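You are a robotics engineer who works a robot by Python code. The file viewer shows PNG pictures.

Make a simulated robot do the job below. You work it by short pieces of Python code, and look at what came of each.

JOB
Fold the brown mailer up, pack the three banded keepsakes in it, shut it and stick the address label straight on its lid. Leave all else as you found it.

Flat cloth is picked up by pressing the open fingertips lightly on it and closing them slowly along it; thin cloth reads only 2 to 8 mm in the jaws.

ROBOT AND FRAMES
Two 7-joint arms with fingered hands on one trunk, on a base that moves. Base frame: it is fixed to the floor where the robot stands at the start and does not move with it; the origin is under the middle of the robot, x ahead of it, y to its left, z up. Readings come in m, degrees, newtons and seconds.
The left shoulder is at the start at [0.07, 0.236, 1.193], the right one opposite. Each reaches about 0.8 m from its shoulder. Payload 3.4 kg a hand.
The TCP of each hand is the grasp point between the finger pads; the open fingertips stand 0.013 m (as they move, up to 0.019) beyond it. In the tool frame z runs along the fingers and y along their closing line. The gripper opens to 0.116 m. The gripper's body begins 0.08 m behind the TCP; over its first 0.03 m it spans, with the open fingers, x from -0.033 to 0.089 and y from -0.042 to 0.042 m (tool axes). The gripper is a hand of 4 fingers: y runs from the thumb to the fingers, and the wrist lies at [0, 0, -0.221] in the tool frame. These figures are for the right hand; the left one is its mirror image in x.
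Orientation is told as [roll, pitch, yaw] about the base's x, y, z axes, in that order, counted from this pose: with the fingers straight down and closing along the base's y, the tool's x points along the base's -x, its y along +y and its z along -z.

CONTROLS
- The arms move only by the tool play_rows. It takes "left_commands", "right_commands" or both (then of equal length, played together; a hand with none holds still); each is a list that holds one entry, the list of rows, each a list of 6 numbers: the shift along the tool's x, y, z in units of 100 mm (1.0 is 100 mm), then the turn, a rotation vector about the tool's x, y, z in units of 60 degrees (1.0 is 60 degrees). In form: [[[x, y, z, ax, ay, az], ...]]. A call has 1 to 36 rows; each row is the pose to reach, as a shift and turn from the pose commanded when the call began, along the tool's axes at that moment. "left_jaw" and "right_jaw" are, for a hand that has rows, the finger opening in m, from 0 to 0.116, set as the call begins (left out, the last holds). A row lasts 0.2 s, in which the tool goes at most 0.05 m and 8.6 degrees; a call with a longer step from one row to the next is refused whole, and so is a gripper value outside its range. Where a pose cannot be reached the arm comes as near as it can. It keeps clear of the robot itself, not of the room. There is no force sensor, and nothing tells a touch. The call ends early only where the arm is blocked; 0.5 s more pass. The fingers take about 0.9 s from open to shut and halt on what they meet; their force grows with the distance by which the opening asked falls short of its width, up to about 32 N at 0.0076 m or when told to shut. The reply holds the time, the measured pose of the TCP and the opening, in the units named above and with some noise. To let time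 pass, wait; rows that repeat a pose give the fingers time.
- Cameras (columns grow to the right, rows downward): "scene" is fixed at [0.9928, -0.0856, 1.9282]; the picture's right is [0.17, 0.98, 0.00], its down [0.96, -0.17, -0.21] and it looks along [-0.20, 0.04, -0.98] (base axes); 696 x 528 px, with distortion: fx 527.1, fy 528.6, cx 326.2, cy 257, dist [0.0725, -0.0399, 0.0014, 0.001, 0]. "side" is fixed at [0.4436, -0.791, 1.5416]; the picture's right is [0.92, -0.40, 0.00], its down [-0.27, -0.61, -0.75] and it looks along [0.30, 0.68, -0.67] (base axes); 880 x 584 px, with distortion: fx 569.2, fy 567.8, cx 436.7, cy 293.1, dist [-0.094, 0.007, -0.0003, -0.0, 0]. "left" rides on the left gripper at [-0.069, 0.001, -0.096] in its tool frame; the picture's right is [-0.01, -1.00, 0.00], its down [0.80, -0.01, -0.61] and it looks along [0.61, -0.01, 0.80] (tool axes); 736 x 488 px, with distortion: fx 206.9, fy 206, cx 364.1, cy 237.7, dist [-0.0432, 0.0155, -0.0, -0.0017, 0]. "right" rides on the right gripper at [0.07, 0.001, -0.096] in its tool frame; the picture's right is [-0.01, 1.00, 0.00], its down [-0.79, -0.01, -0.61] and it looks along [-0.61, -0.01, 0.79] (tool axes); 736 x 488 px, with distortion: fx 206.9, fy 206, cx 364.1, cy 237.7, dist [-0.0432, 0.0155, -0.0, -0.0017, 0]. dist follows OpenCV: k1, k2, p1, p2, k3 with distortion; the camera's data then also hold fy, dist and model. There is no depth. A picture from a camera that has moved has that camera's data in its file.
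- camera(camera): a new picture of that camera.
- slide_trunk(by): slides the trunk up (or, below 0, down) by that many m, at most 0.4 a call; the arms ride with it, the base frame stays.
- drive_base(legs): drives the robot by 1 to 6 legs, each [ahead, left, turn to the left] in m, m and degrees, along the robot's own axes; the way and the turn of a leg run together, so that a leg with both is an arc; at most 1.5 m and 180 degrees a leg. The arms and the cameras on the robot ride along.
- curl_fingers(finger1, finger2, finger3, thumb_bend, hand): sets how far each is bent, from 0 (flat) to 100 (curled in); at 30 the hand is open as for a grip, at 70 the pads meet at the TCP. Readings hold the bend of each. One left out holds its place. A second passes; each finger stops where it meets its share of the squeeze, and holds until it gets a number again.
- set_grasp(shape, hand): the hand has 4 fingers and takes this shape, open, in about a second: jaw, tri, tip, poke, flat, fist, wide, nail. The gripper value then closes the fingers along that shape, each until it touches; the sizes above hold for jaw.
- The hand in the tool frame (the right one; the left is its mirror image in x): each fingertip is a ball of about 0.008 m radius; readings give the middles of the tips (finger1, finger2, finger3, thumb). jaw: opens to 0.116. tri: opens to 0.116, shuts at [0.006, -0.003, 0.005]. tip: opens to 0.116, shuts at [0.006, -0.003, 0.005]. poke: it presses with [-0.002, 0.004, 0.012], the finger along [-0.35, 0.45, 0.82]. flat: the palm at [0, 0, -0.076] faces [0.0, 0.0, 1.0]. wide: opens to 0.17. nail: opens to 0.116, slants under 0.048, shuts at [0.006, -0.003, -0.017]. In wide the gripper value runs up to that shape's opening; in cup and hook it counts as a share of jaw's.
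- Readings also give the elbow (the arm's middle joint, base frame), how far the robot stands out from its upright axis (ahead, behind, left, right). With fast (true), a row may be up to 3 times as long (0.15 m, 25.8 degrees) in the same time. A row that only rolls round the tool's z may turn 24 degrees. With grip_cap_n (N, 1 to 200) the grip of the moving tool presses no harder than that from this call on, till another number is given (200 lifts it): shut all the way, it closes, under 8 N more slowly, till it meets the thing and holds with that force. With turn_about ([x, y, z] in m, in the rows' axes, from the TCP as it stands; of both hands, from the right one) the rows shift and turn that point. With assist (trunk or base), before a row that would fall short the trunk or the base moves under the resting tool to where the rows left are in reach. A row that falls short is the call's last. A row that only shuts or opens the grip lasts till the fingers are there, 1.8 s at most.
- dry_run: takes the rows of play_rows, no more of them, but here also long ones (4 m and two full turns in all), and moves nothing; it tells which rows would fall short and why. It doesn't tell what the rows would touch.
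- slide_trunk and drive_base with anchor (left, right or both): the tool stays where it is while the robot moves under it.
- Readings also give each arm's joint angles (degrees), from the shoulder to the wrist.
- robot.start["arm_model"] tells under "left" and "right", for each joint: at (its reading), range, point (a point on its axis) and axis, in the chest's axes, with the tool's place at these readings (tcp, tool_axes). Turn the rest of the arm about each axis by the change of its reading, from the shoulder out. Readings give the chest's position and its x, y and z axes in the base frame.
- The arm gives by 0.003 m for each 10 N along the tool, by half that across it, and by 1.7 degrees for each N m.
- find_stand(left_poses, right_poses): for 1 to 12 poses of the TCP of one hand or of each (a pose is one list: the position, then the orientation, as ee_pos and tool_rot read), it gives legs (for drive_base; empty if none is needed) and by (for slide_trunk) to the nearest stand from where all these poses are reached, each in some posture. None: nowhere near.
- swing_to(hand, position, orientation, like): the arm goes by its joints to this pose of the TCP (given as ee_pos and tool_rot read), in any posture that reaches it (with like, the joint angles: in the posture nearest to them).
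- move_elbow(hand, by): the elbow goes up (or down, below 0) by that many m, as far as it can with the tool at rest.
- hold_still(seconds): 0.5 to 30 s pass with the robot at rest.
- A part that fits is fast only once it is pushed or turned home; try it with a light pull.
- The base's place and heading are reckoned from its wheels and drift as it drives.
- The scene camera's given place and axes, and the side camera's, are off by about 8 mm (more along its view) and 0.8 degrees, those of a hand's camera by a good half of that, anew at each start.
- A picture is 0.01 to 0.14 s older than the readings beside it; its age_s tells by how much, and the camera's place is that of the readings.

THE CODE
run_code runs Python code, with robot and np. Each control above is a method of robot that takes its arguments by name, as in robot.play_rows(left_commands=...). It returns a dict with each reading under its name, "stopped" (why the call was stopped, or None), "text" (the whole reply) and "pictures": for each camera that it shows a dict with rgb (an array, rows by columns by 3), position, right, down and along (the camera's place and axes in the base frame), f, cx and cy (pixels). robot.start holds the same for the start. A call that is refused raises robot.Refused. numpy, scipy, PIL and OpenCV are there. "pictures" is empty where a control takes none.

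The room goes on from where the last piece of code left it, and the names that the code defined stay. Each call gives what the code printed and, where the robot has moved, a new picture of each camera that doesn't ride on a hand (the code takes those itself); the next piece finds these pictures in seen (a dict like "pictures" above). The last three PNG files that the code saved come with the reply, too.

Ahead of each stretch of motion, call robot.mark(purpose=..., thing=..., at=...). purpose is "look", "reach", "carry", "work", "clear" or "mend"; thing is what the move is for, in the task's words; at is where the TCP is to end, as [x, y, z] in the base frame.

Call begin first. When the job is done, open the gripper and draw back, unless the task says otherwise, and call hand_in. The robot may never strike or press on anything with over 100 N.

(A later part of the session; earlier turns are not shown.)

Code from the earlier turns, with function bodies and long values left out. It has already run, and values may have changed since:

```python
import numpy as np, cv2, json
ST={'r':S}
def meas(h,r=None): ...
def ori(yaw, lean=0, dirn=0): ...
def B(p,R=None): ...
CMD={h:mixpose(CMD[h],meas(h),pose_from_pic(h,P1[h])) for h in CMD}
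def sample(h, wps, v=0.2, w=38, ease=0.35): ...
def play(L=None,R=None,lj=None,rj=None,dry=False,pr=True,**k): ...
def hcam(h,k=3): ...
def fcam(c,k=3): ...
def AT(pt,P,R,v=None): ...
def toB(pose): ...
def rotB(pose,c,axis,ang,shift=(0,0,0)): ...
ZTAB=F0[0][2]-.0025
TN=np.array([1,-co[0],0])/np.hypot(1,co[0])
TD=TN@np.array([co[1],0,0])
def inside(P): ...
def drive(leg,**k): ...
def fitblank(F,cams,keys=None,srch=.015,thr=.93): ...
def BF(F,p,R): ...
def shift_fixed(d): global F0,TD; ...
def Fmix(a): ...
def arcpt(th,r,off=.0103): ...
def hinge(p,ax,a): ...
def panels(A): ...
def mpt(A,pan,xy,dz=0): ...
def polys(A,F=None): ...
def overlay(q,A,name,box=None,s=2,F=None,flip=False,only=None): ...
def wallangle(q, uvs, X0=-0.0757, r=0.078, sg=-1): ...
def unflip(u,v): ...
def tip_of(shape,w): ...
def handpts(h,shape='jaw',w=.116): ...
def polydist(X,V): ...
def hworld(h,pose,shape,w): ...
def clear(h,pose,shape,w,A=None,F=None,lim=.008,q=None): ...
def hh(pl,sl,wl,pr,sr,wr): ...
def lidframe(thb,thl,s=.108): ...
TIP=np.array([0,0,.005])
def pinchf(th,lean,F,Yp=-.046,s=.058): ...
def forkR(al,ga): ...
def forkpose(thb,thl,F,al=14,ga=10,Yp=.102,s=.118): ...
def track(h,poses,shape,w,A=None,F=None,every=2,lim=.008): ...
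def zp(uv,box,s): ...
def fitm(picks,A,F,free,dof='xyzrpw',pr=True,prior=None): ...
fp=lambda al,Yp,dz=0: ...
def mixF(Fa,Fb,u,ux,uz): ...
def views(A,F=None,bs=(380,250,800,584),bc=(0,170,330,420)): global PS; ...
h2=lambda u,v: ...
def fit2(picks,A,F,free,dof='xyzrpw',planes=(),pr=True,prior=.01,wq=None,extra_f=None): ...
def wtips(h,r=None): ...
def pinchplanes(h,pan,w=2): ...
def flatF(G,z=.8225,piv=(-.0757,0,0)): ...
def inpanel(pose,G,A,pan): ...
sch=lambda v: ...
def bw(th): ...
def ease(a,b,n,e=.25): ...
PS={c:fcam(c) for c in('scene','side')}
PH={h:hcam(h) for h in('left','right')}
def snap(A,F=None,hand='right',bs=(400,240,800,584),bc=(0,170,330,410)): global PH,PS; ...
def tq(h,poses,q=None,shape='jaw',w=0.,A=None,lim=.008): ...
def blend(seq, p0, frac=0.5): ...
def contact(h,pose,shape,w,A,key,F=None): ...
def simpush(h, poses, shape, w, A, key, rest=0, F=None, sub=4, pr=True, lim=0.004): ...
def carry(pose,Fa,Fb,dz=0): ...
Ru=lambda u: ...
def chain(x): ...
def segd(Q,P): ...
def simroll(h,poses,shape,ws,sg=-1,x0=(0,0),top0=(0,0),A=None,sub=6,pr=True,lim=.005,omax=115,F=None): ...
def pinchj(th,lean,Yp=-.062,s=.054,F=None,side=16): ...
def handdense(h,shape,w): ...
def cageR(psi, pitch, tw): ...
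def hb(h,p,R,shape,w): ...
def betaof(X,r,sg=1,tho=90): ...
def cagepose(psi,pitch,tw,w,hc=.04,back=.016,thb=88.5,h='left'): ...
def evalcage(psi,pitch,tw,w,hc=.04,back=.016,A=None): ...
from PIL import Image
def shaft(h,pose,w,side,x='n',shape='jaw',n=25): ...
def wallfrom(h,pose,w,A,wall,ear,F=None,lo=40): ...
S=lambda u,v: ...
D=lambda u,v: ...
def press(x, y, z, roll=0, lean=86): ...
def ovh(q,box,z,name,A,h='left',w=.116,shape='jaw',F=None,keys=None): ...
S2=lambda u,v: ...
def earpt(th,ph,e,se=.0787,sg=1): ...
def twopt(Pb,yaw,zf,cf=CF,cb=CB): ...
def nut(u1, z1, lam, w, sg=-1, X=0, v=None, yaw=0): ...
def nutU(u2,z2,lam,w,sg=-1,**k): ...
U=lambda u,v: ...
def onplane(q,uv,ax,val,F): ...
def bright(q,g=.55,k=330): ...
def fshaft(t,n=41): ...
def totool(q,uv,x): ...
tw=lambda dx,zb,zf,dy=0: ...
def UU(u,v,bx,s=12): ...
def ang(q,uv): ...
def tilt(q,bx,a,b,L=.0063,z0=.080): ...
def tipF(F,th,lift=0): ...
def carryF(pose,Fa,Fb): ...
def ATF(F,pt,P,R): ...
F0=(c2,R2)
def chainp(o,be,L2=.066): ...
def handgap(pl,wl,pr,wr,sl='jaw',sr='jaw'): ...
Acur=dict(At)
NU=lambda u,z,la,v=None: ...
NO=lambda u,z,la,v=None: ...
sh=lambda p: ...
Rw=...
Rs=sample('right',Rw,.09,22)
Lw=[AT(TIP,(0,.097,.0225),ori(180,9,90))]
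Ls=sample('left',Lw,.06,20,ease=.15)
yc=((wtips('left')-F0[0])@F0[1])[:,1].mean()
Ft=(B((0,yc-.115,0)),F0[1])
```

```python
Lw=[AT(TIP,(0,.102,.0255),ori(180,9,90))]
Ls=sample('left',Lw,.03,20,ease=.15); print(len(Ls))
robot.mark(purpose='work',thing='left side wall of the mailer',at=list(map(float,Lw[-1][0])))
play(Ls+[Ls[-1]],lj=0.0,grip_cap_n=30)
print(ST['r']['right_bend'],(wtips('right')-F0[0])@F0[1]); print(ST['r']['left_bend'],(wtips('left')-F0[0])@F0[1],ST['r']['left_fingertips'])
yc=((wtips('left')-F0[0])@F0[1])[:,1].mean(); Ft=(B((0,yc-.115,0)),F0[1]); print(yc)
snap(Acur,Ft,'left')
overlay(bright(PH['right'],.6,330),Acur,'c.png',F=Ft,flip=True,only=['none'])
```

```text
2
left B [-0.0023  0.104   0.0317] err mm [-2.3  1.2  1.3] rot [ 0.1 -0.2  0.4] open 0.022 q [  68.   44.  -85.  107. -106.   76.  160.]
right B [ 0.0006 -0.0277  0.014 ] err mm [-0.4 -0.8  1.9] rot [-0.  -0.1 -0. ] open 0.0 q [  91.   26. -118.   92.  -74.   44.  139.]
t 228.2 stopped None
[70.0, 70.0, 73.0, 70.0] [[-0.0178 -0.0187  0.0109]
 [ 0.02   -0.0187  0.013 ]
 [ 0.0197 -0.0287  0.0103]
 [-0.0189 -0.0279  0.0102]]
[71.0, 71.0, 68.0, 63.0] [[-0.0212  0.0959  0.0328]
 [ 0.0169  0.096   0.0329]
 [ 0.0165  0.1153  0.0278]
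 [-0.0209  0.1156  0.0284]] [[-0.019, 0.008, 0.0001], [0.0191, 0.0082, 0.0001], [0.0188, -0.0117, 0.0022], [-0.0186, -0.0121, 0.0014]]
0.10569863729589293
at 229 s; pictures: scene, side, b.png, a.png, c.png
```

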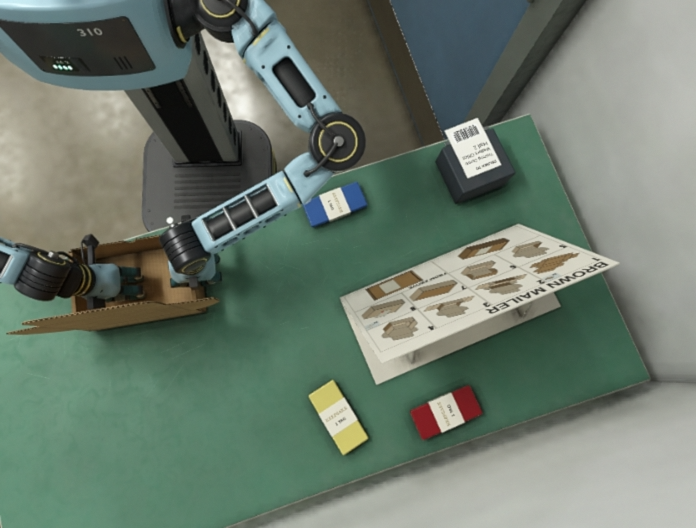

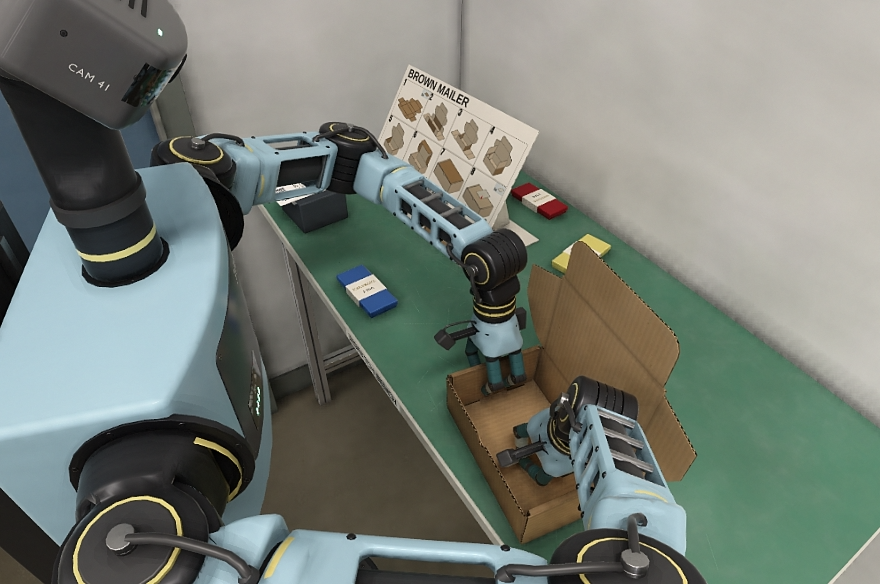

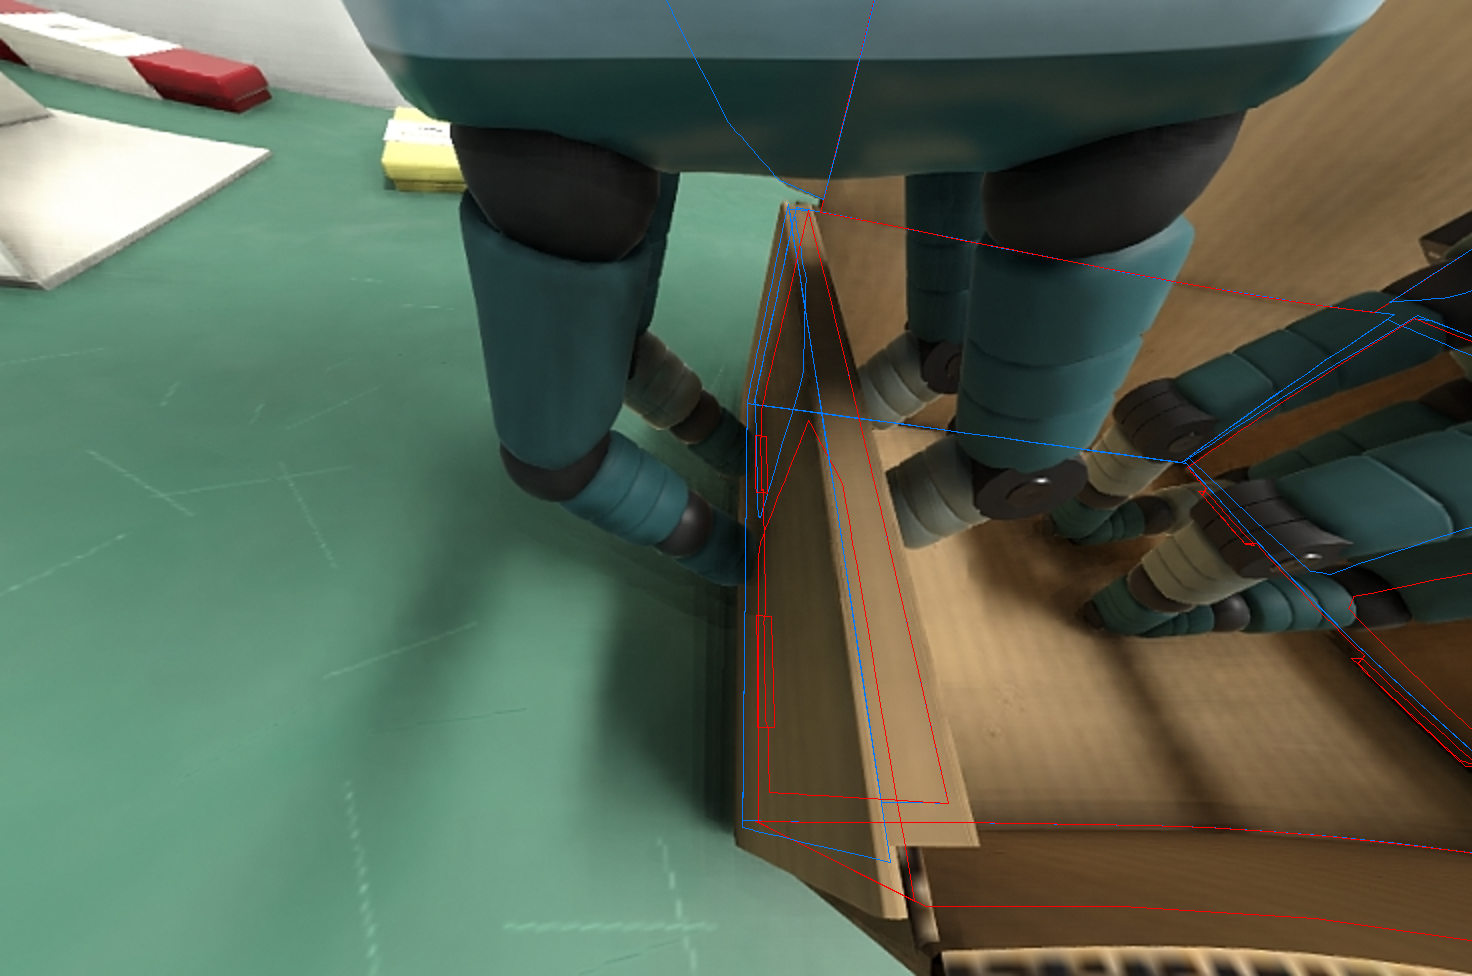

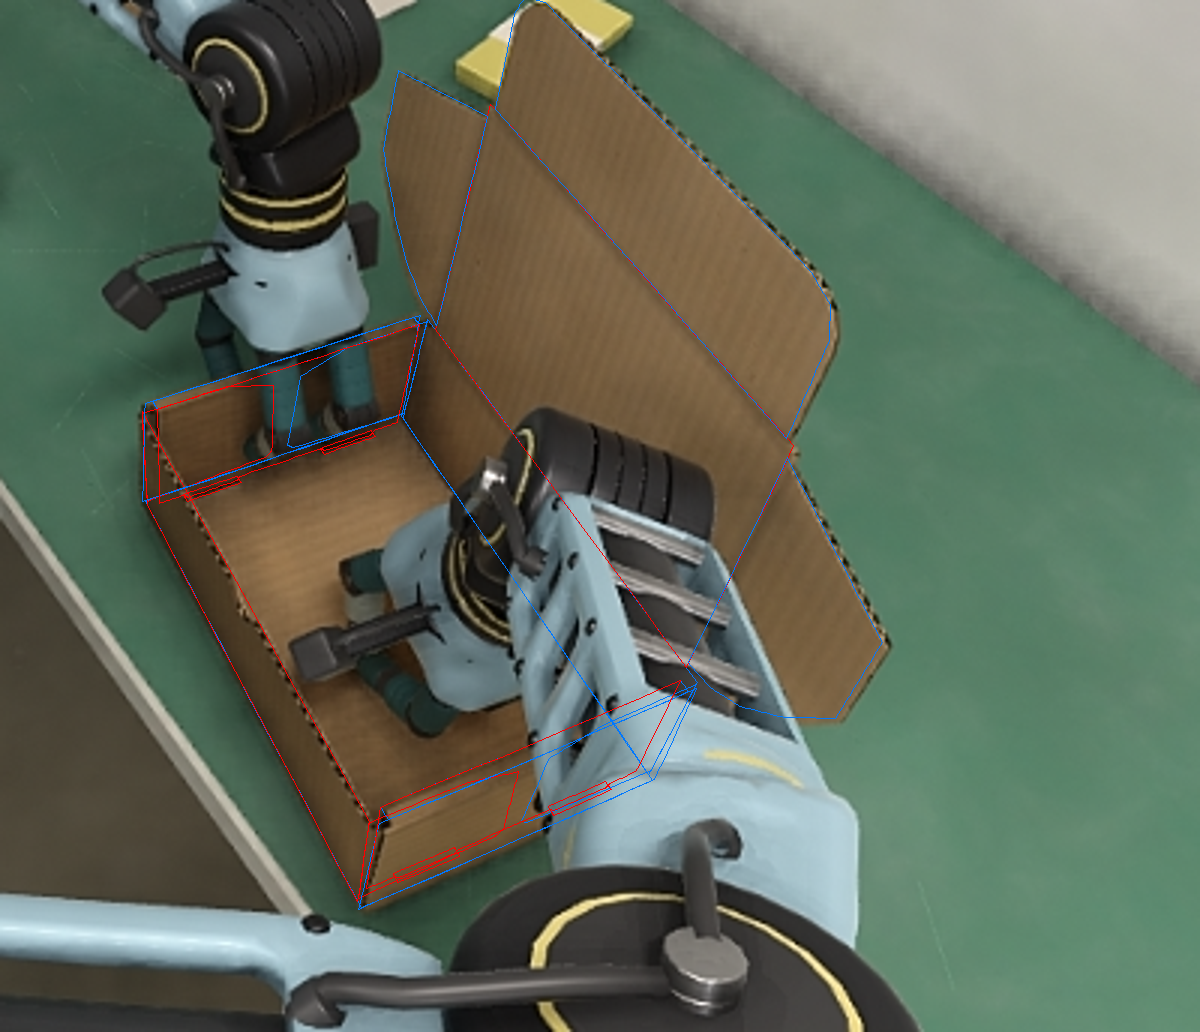

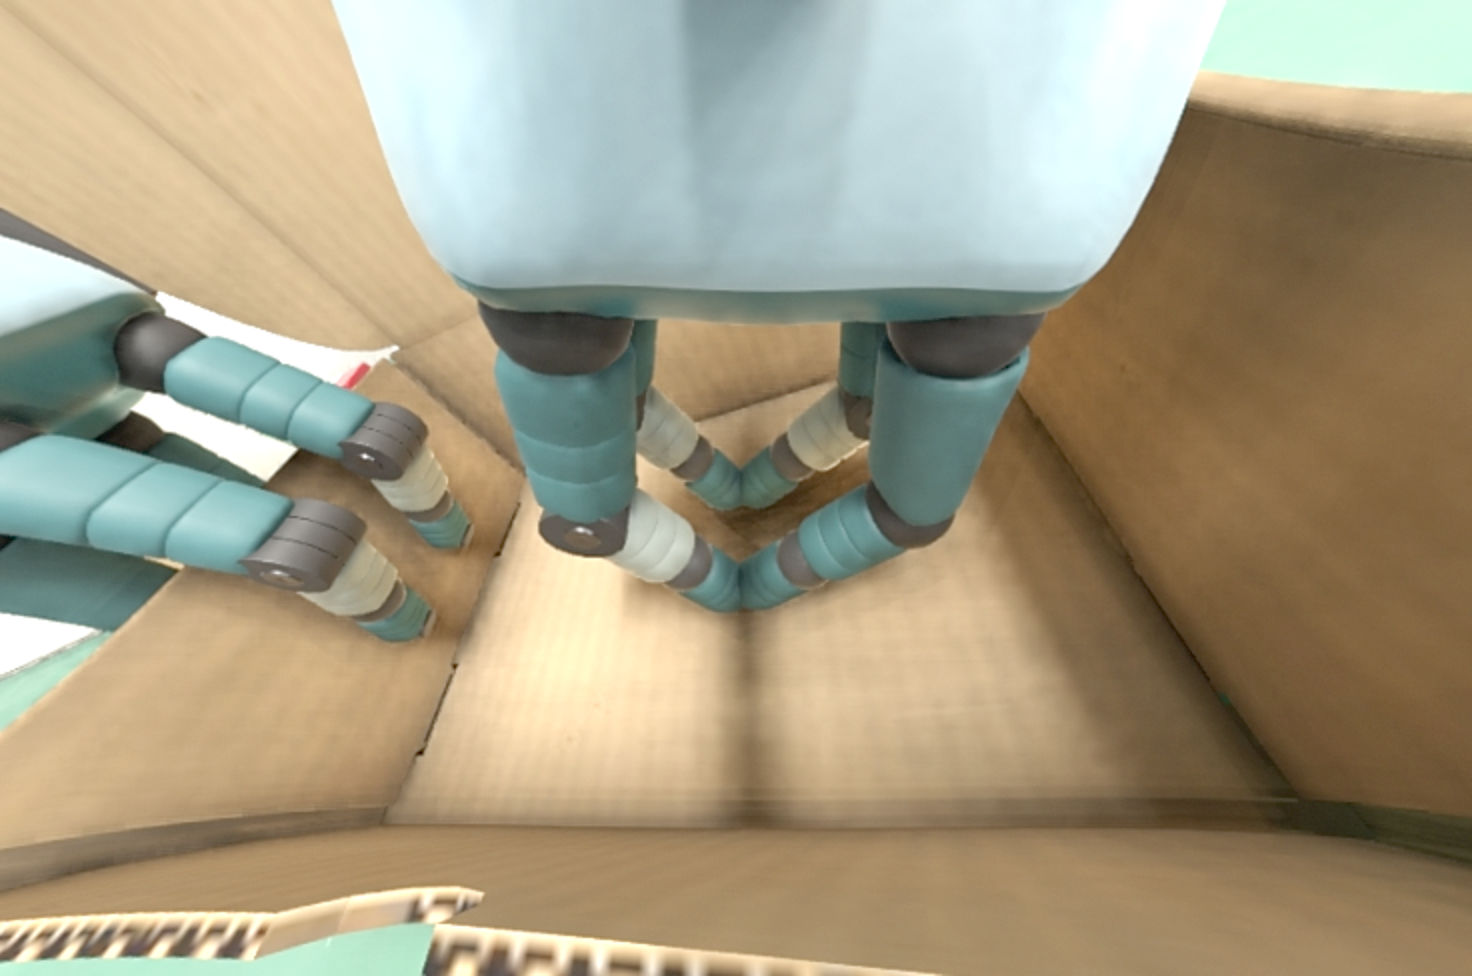

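```python
qa=hcam('right',8)
overlay(bright(qa,.8,290),Acur,'a.png',(440,60,570,260),6,F=Ft,flip=True,only=['none'])
overlay(bright(qa,.6,330),Acur,'b.png',F=Ft,flip=True)
overlay(PS['scene'],Acur,'c.png',(0,170,330,410),4,F=Ft)
```

```text
at 229 s; pictures: a.png, b.png, c.png
```

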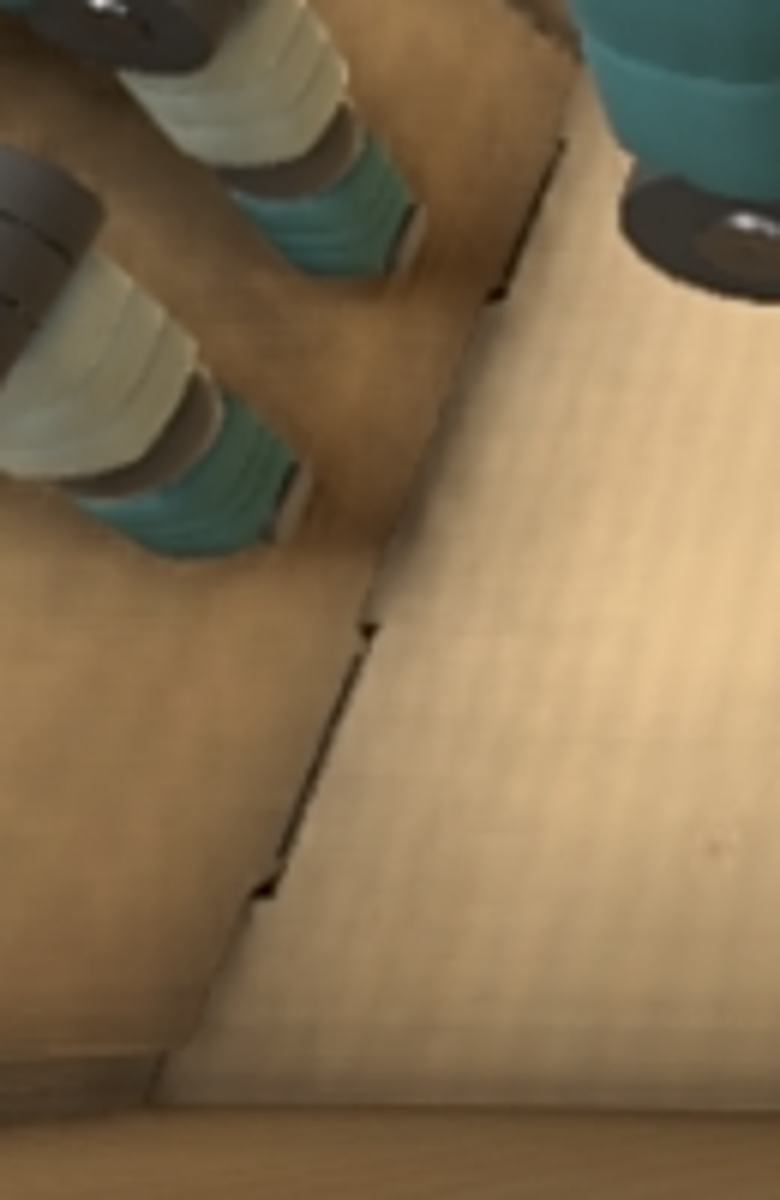

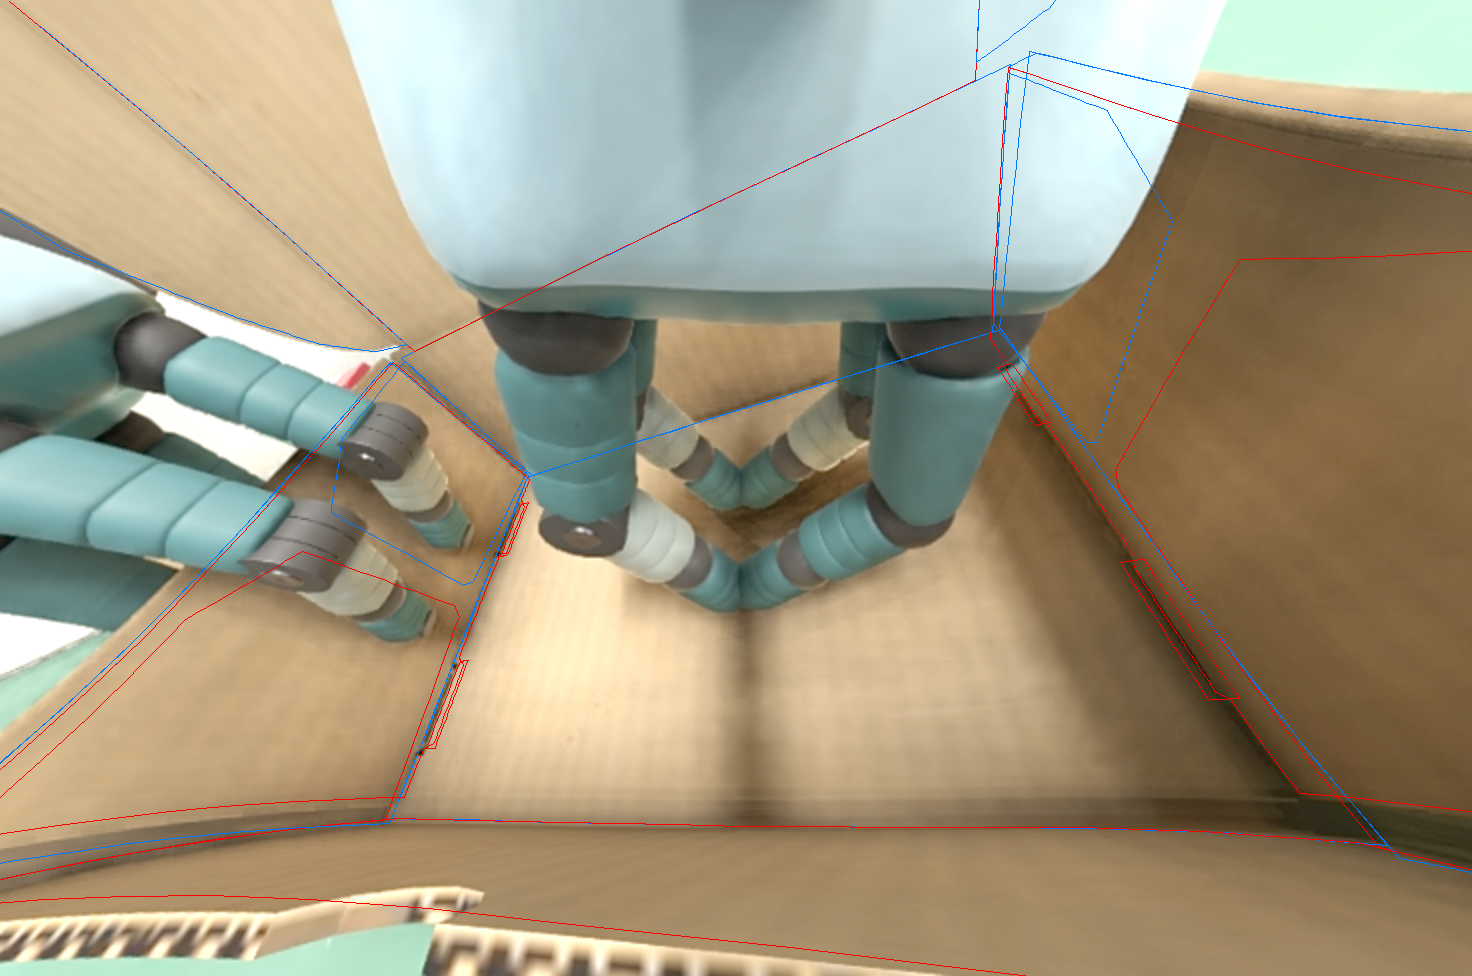

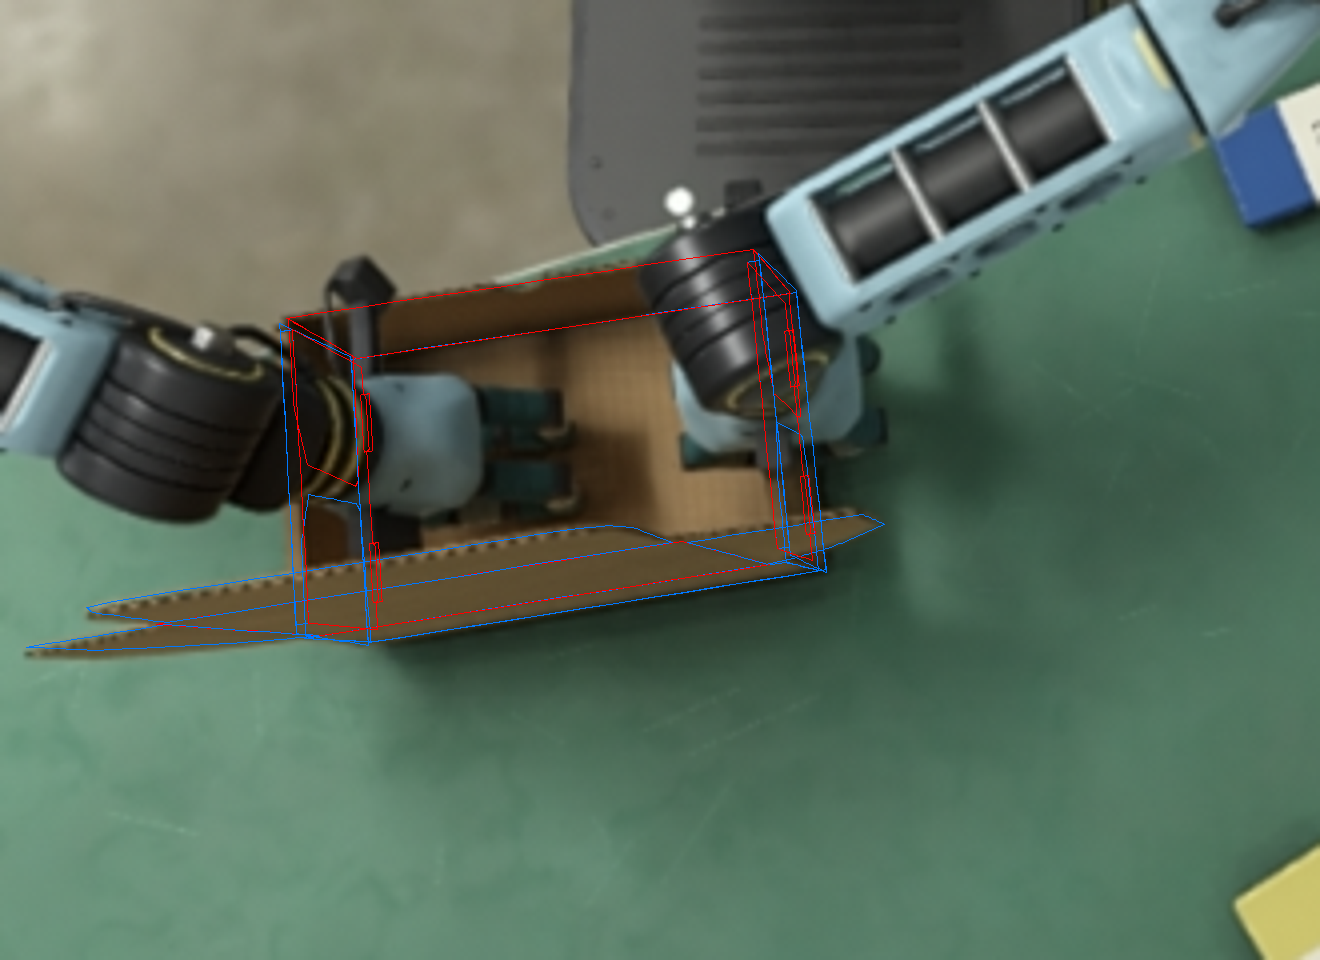

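```python
q=PH['left']
P=np.array([totool(q,unflip(*uv),-.019) for uv in((984,180),(982,235),(972,260),(966,330),(959,400),(957,445),(975,485),(1195,235),(1142,340),(1105,445),(1040,486))]); print(P)
t=np.array(ST['r']['left_fingertips'])[:2].mean(0); print(t)
for la in(12,15,18,21,24):
    l=np.radians(la); dy=P[1:7,1]-t[1]; dz=P[1:7,2]-t[2]; Y=dy*np.cos(l)+dz*np.sin(l); Z=-dz*np.cos(l)+dy*np.sin(l)
    print(la,'gap mm at tip height 22 and 26 mm:',[round((np.interp(-(0.083-zt),-Z,Y)+.0065)*1000,1) for zt in(.022,.026)])
pm,Rm=toB(meas('left')); e=np.array([-.019,.1057-.004,.083+.0045]); print('edge in tool',Rm.T@(e-pm))
```

```text
[[-0.019   0.0163 -0.0783]
 [-0.019   0.0185 -0.0731]
 [-0.019   0.0185 -0.0704]
 [-0.019   0.0216 -0.0614]
 [-0.019   0.0255 -0.0494]
 [-0.019   0.0293 -0.0394]
 [-0.019   0.0376 -0.0282]
 [-0.019   0.0426 -0.0733]
 [-0.019   0.0468 -0.0603]
 [-0.019   0.056  -0.0398]
 [-0.019   0.0509 -0.028 ]]
[0.     0.0081 0.0001]
12 gap mm at tip height 22 and 26 mm: [np.float64(8.1), np.float64(10.4)]
15 gap mm at tip height 22 and 26 mm: [np.float64(4.9), np.float64(7.5)]
18 gap mm at tip height 22 and 26 mm: [np.float64(1.5), np.float64(4.5)]
21 gap mm at tip height 22 and 26 mm: [np.float64(-1.9), np.float64(1.3)]
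24 gap mm at tip height 22 and 26 mm: [np.float64(-5.6), np.float64(-1.9)]
edge in tool [-0.0166  0.0108 -0.0549]
at 229 s; pictures: none, as the robot has not moved
```

```python
PCL=np.array([0,-.002,.001]); pl,Rl=toB(CMD['left']); pc=pl+Rl@PCL; print(pc)
Lw=[AT(PCL,(pc[0]-.0005,pc[1]+.0015,.0225),ori(180,20,90)),AT(PCL,(pc[0]-.0005,pc[1]+.0015,.0035),ori(180,21,90))+(.025,)]
robot.mark(purpose='work',thing='left side wall of the mailer',at=list(map(float,Lw[-1][0])))
play(sample('left',Lw,.02,20),lj=0.0,grip_cap_n=10)
print(ST['r']['left_bend'],(wtips('left')-F0[0])@F0[1])
qb=hcam('right',8)
im=Image.new('RGB',(1560,1200)); im.paste(overlay(bright(qa,.8,290),Acur,None,(440,60,570,260),6,F=Ft,flip=True,only=['none']),(0,0)); im.paste(overlay(bright(qb,.8,290),Acur,None,(440,60,570,260),6,F=Ft,flip=True,only=['none']),(780,0)); im.save('a.png')
overlay(hcam('left'),Acur,'b.png',F=Ft,flip=True)
```

```text
[0.     0.1046 0.0291]
left B [-0.0011  0.1066  0.0173] err mm [-0.6  2.  12.1] rot [ 0.2 -0.6  0.6] open 0.0179 q [  61.   51.  -82.  108. -103.   62.  152.]
right B [-0.001  -0.0262  0.012 ] err mm [-2.   0.6 -0.1] rot [-0.  -0.1 -0.1] open 0.0 q [  90.   26. -118.   91.  -74.   44.  139.]
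t 230.7 stopped None
[68.0, 68.0, 71.0, 65.0] [[-0.0198  0.0941  0.0178]
 [ 0.018   0.0951  0.0192]
 [ 0.0175  0.1146  0.0155]
 [-0.0187  0.1149  0.0133]]
at 231 s; pictures: scene, side, a.png, b.png
```

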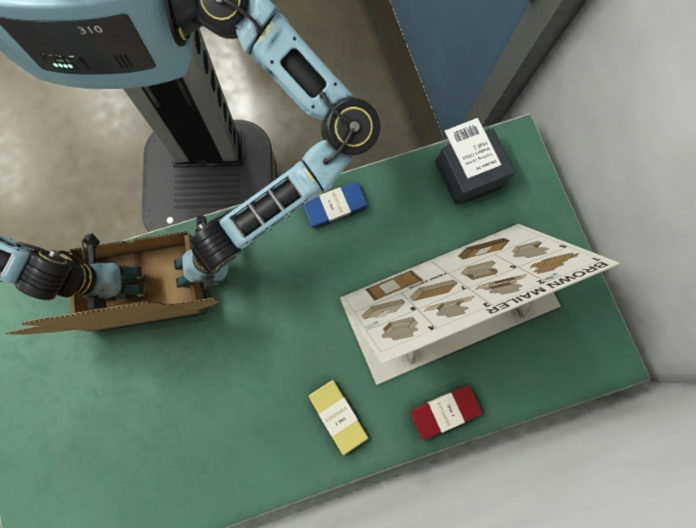

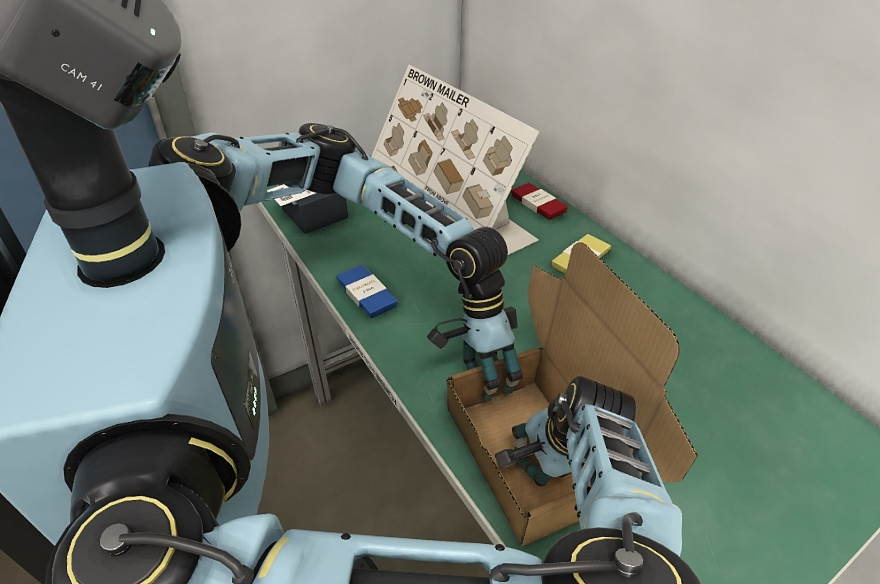

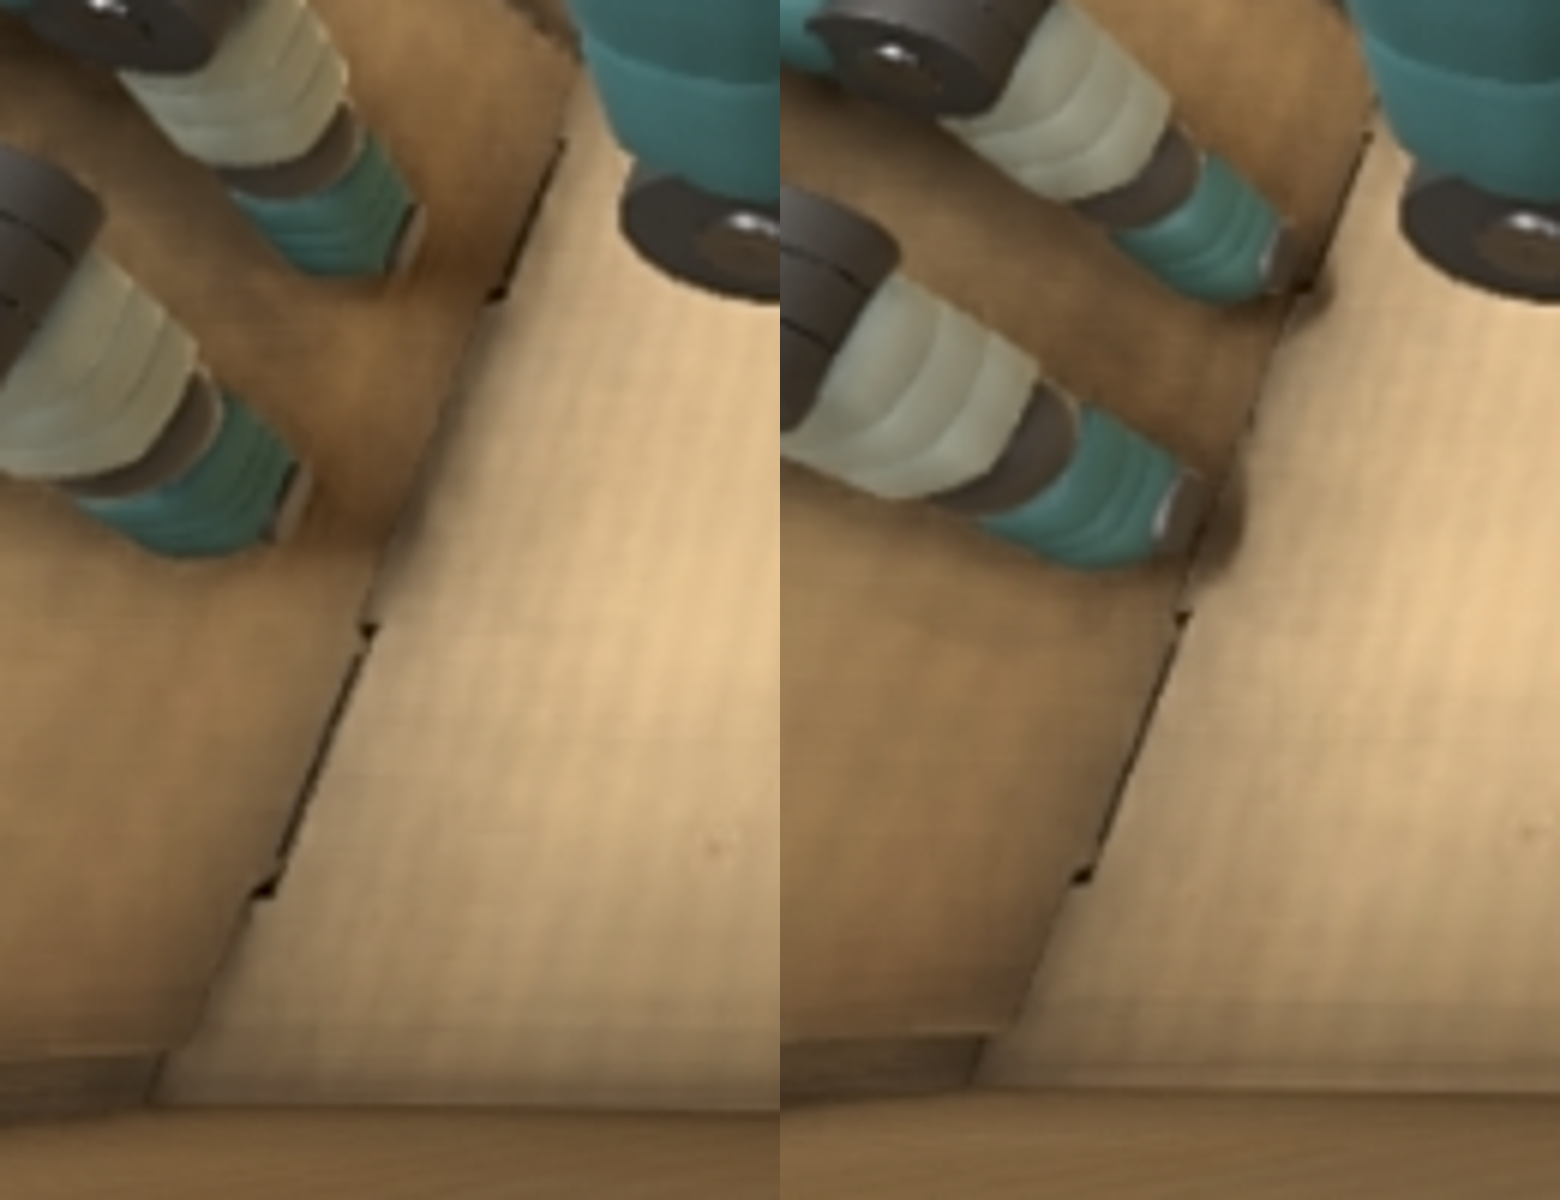

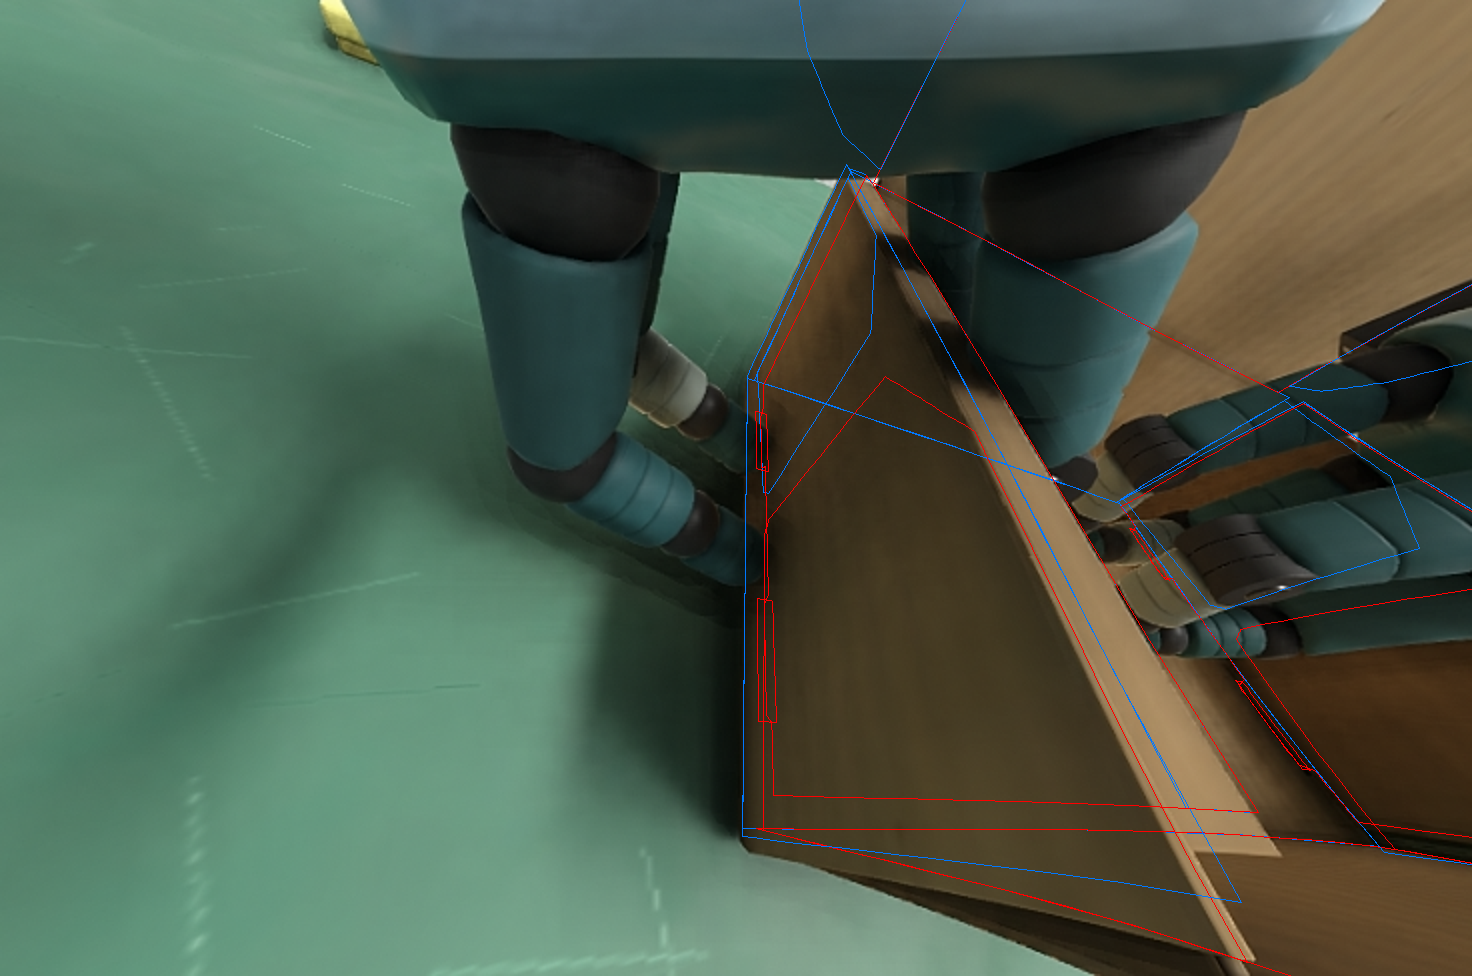

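```python
Lw=[AT(PCL,(pc[0]-.0005,pc[1]+.0015,-.004),ori(180,21.5,90))]
robot.mark(purpose='work',thing='left side wall of the mailer',at=list(map(float,Lw[-1][0])))
play(sample('left',Lw,.02,20))
print(ST['r']['left_bend'],(wtips('left')-F0[0])@F0[1])
qa=qb; qb=hcam('right',8)
def pair(qa,qb,box,s,name,g=.8,k=290):
    a=overlay(bright(qa,g,k),Acur,None,box,s,F=Ft,flip=True,only=['none']); b=overlay(bright(qb,g,k),Acur,None,box,s,F=Ft,flip=True,only=['none'])
    im=Image.new('RGB',(a.width*2,a.height)); im.paste(a,(0,0)); im.paste(b,(a.width,0)); im.save(name)
pair(qa,qb,(440,60,570,260),6,'a.png')
overlay(bright(qb,.5,400),Acur,'b.png',(70,70,230,300),5,F=Ft,flip=True,only=['none'])
```

```text
left B [-0.0006  0.1054  0.0163] err mm [-0.1  0.8 18.6] rot [ 0.5 -0.8  0.3] open 0.0187 q [  61.   50.  -82.  107. -103.   62.  151.]
right B [-0.0012 -0.0264  0.0128] err mm [-2.2  0.4  0.7] rot [-0.  -0.1 -0.1] open 0.0 q [  90.   25. -118.   91.  -74.   44.  139.]
t 231.7 stopped None
[68.0, 68.0, 71.0, 65.0] [[-0.0199  0.0938  0.0183]
 [ 0.0184  0.0938  0.0183]
 [ 0.0181  0.1133  0.0145]
 [-0.0181  0.1138  0.0122]]
at 232 s; pictures: scene, side, a.png, b.png
```

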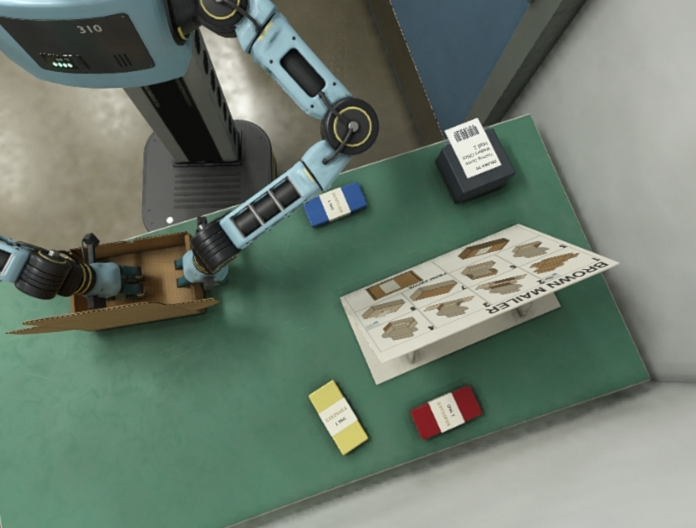

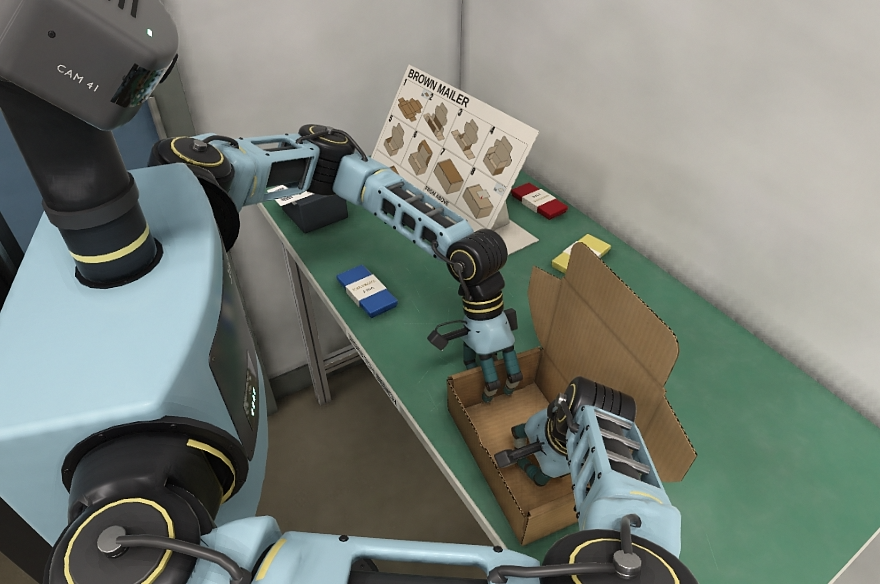

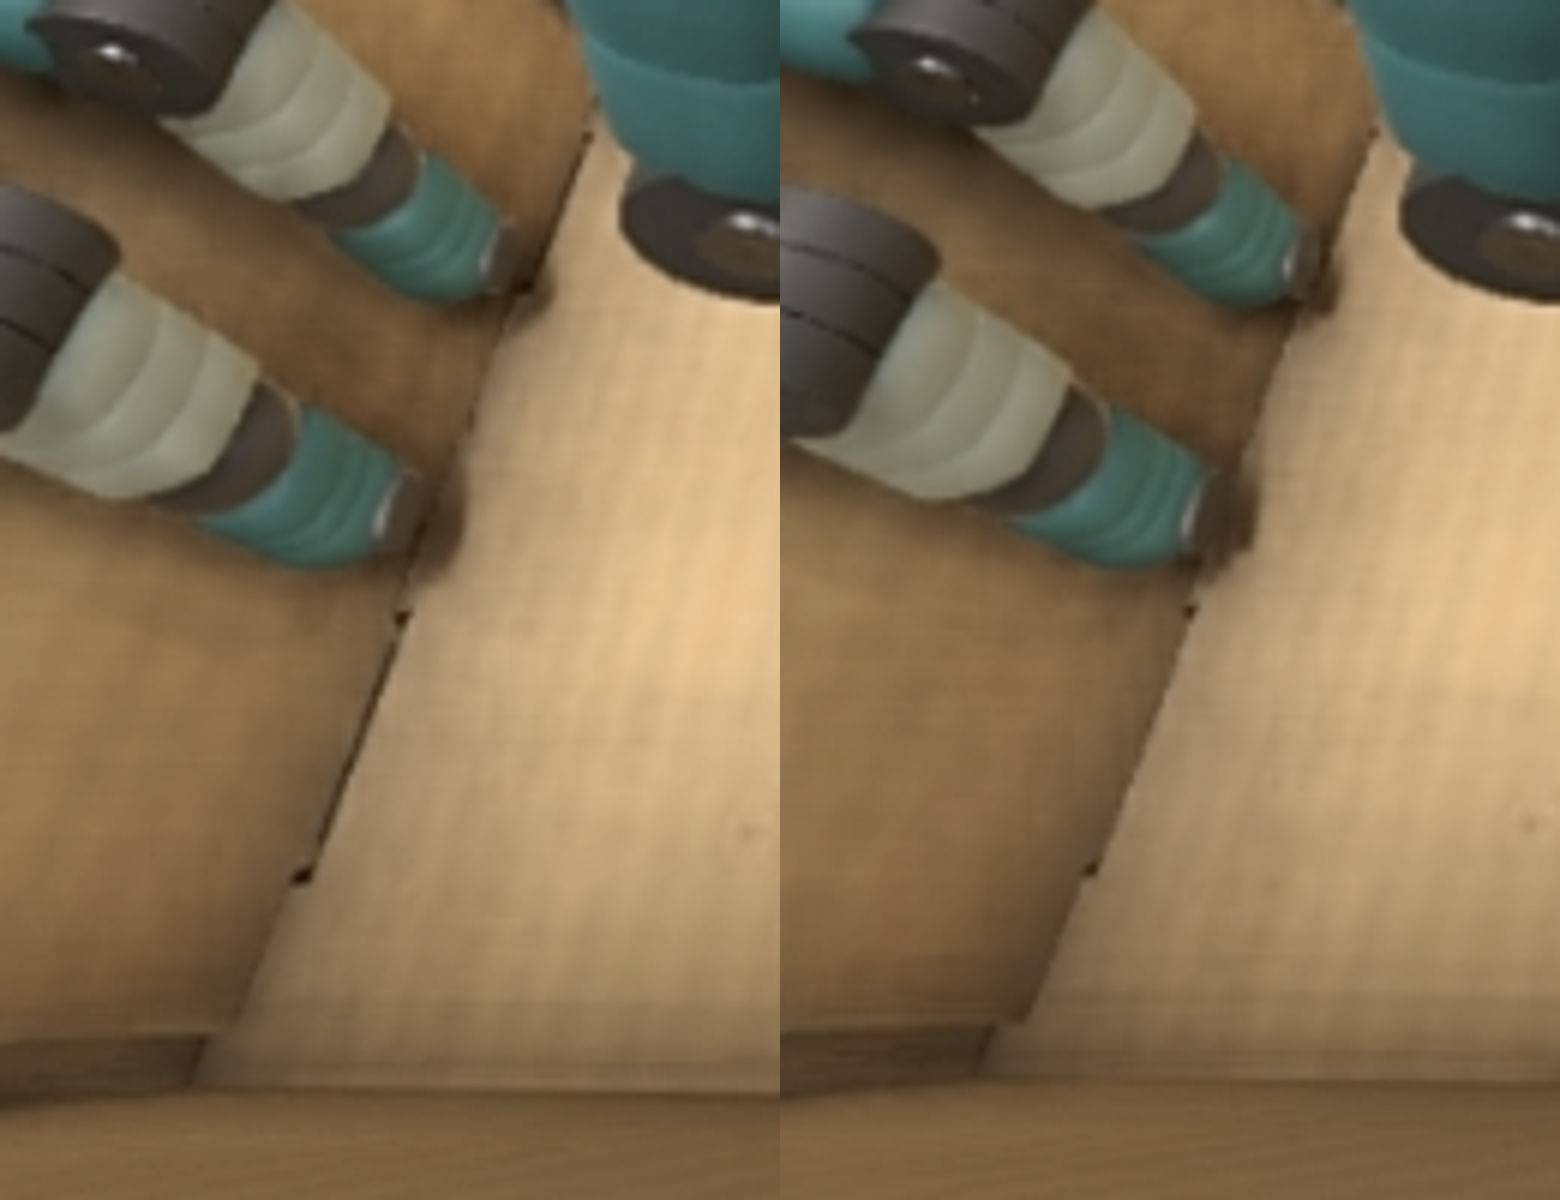

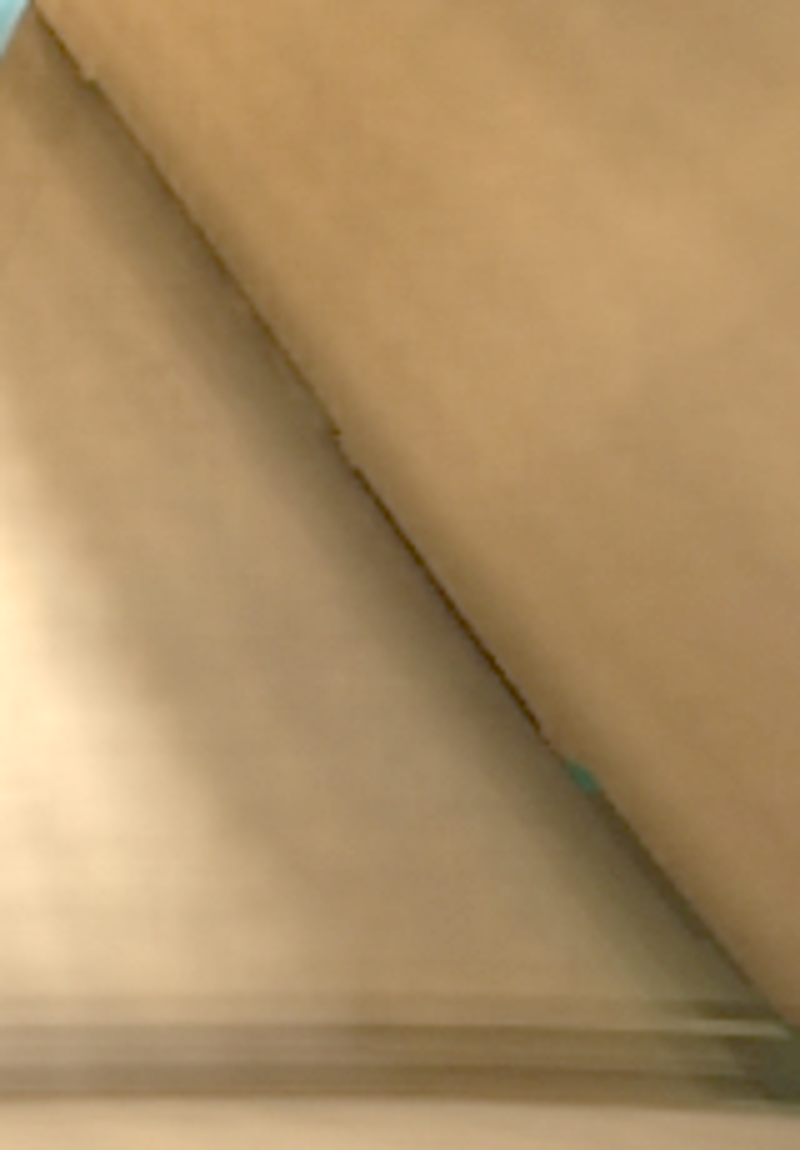

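```python
PS={c:fcam(c,6) for c in('scene','side')}
def crop(q,box,s): return Image.fromarray(q['rgb']).crop(box).resize(((box[2]-box[0])*s,(box[3]-box[1])*s),Image.BICUBIC)
KB={'cb':(295,170,380,240),'cy':(295,372,380,462),'cr':(400,375,495,450),'sb':(325,255,410,325),'sy':(540,222,625,287),'sr':(500,172,580,230)}
im=Image.new('RGB',(1590,540))
x=0
for k in('cb','cy','cr'): c=crop(PS['scene'],KB[k],6); im.paste(c,(x,0)); print(k,x); x+=c.width
im.save('a.png'); im=Image.new('RGB',(1500,420)); x=0
for k in('sb','sy','sr'): c=crop(PS['side'],KB[k],6); im.paste(c,(x,0)); print(k,x); x+=c.width
im.save('b.png'); crop(PS['scene'],(0,0,696,528),2).save('c.png')
print(ST['r']['text'][-400:]); print(TN,TD,ZTAB)
```

```text
cb 0
cy 510
cr 1020
sb 0
sy 510
sr 1020
5.4, -117.7, 90.9, -74.2, 44.4, 138.8]
right_elbow: [0.5815, -0.7474, 1.1818]
left joints allow a turn about the tool's z of: [320.0, -20.0]
trunk travel left (down, up): [-0.7, 0.24]
robot x, y, heading: [0.3007, -0.3727, -8.6]
stands out: [0.516, 0.263, 0.496, 0.404]
chest position: [0.3038, -0.3727, 1.1947]
chest axes: [[0.989, -0.1479, 0.0017], [0.1479, 0.989, -0.0004], [-0.0016, 0.0006, 1.0]]
[0.9908 0.1357 0.    ] 0.5740854063885606 0.8200492780566239
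at 232 s; pictures: a.png, b.png, c.png
```

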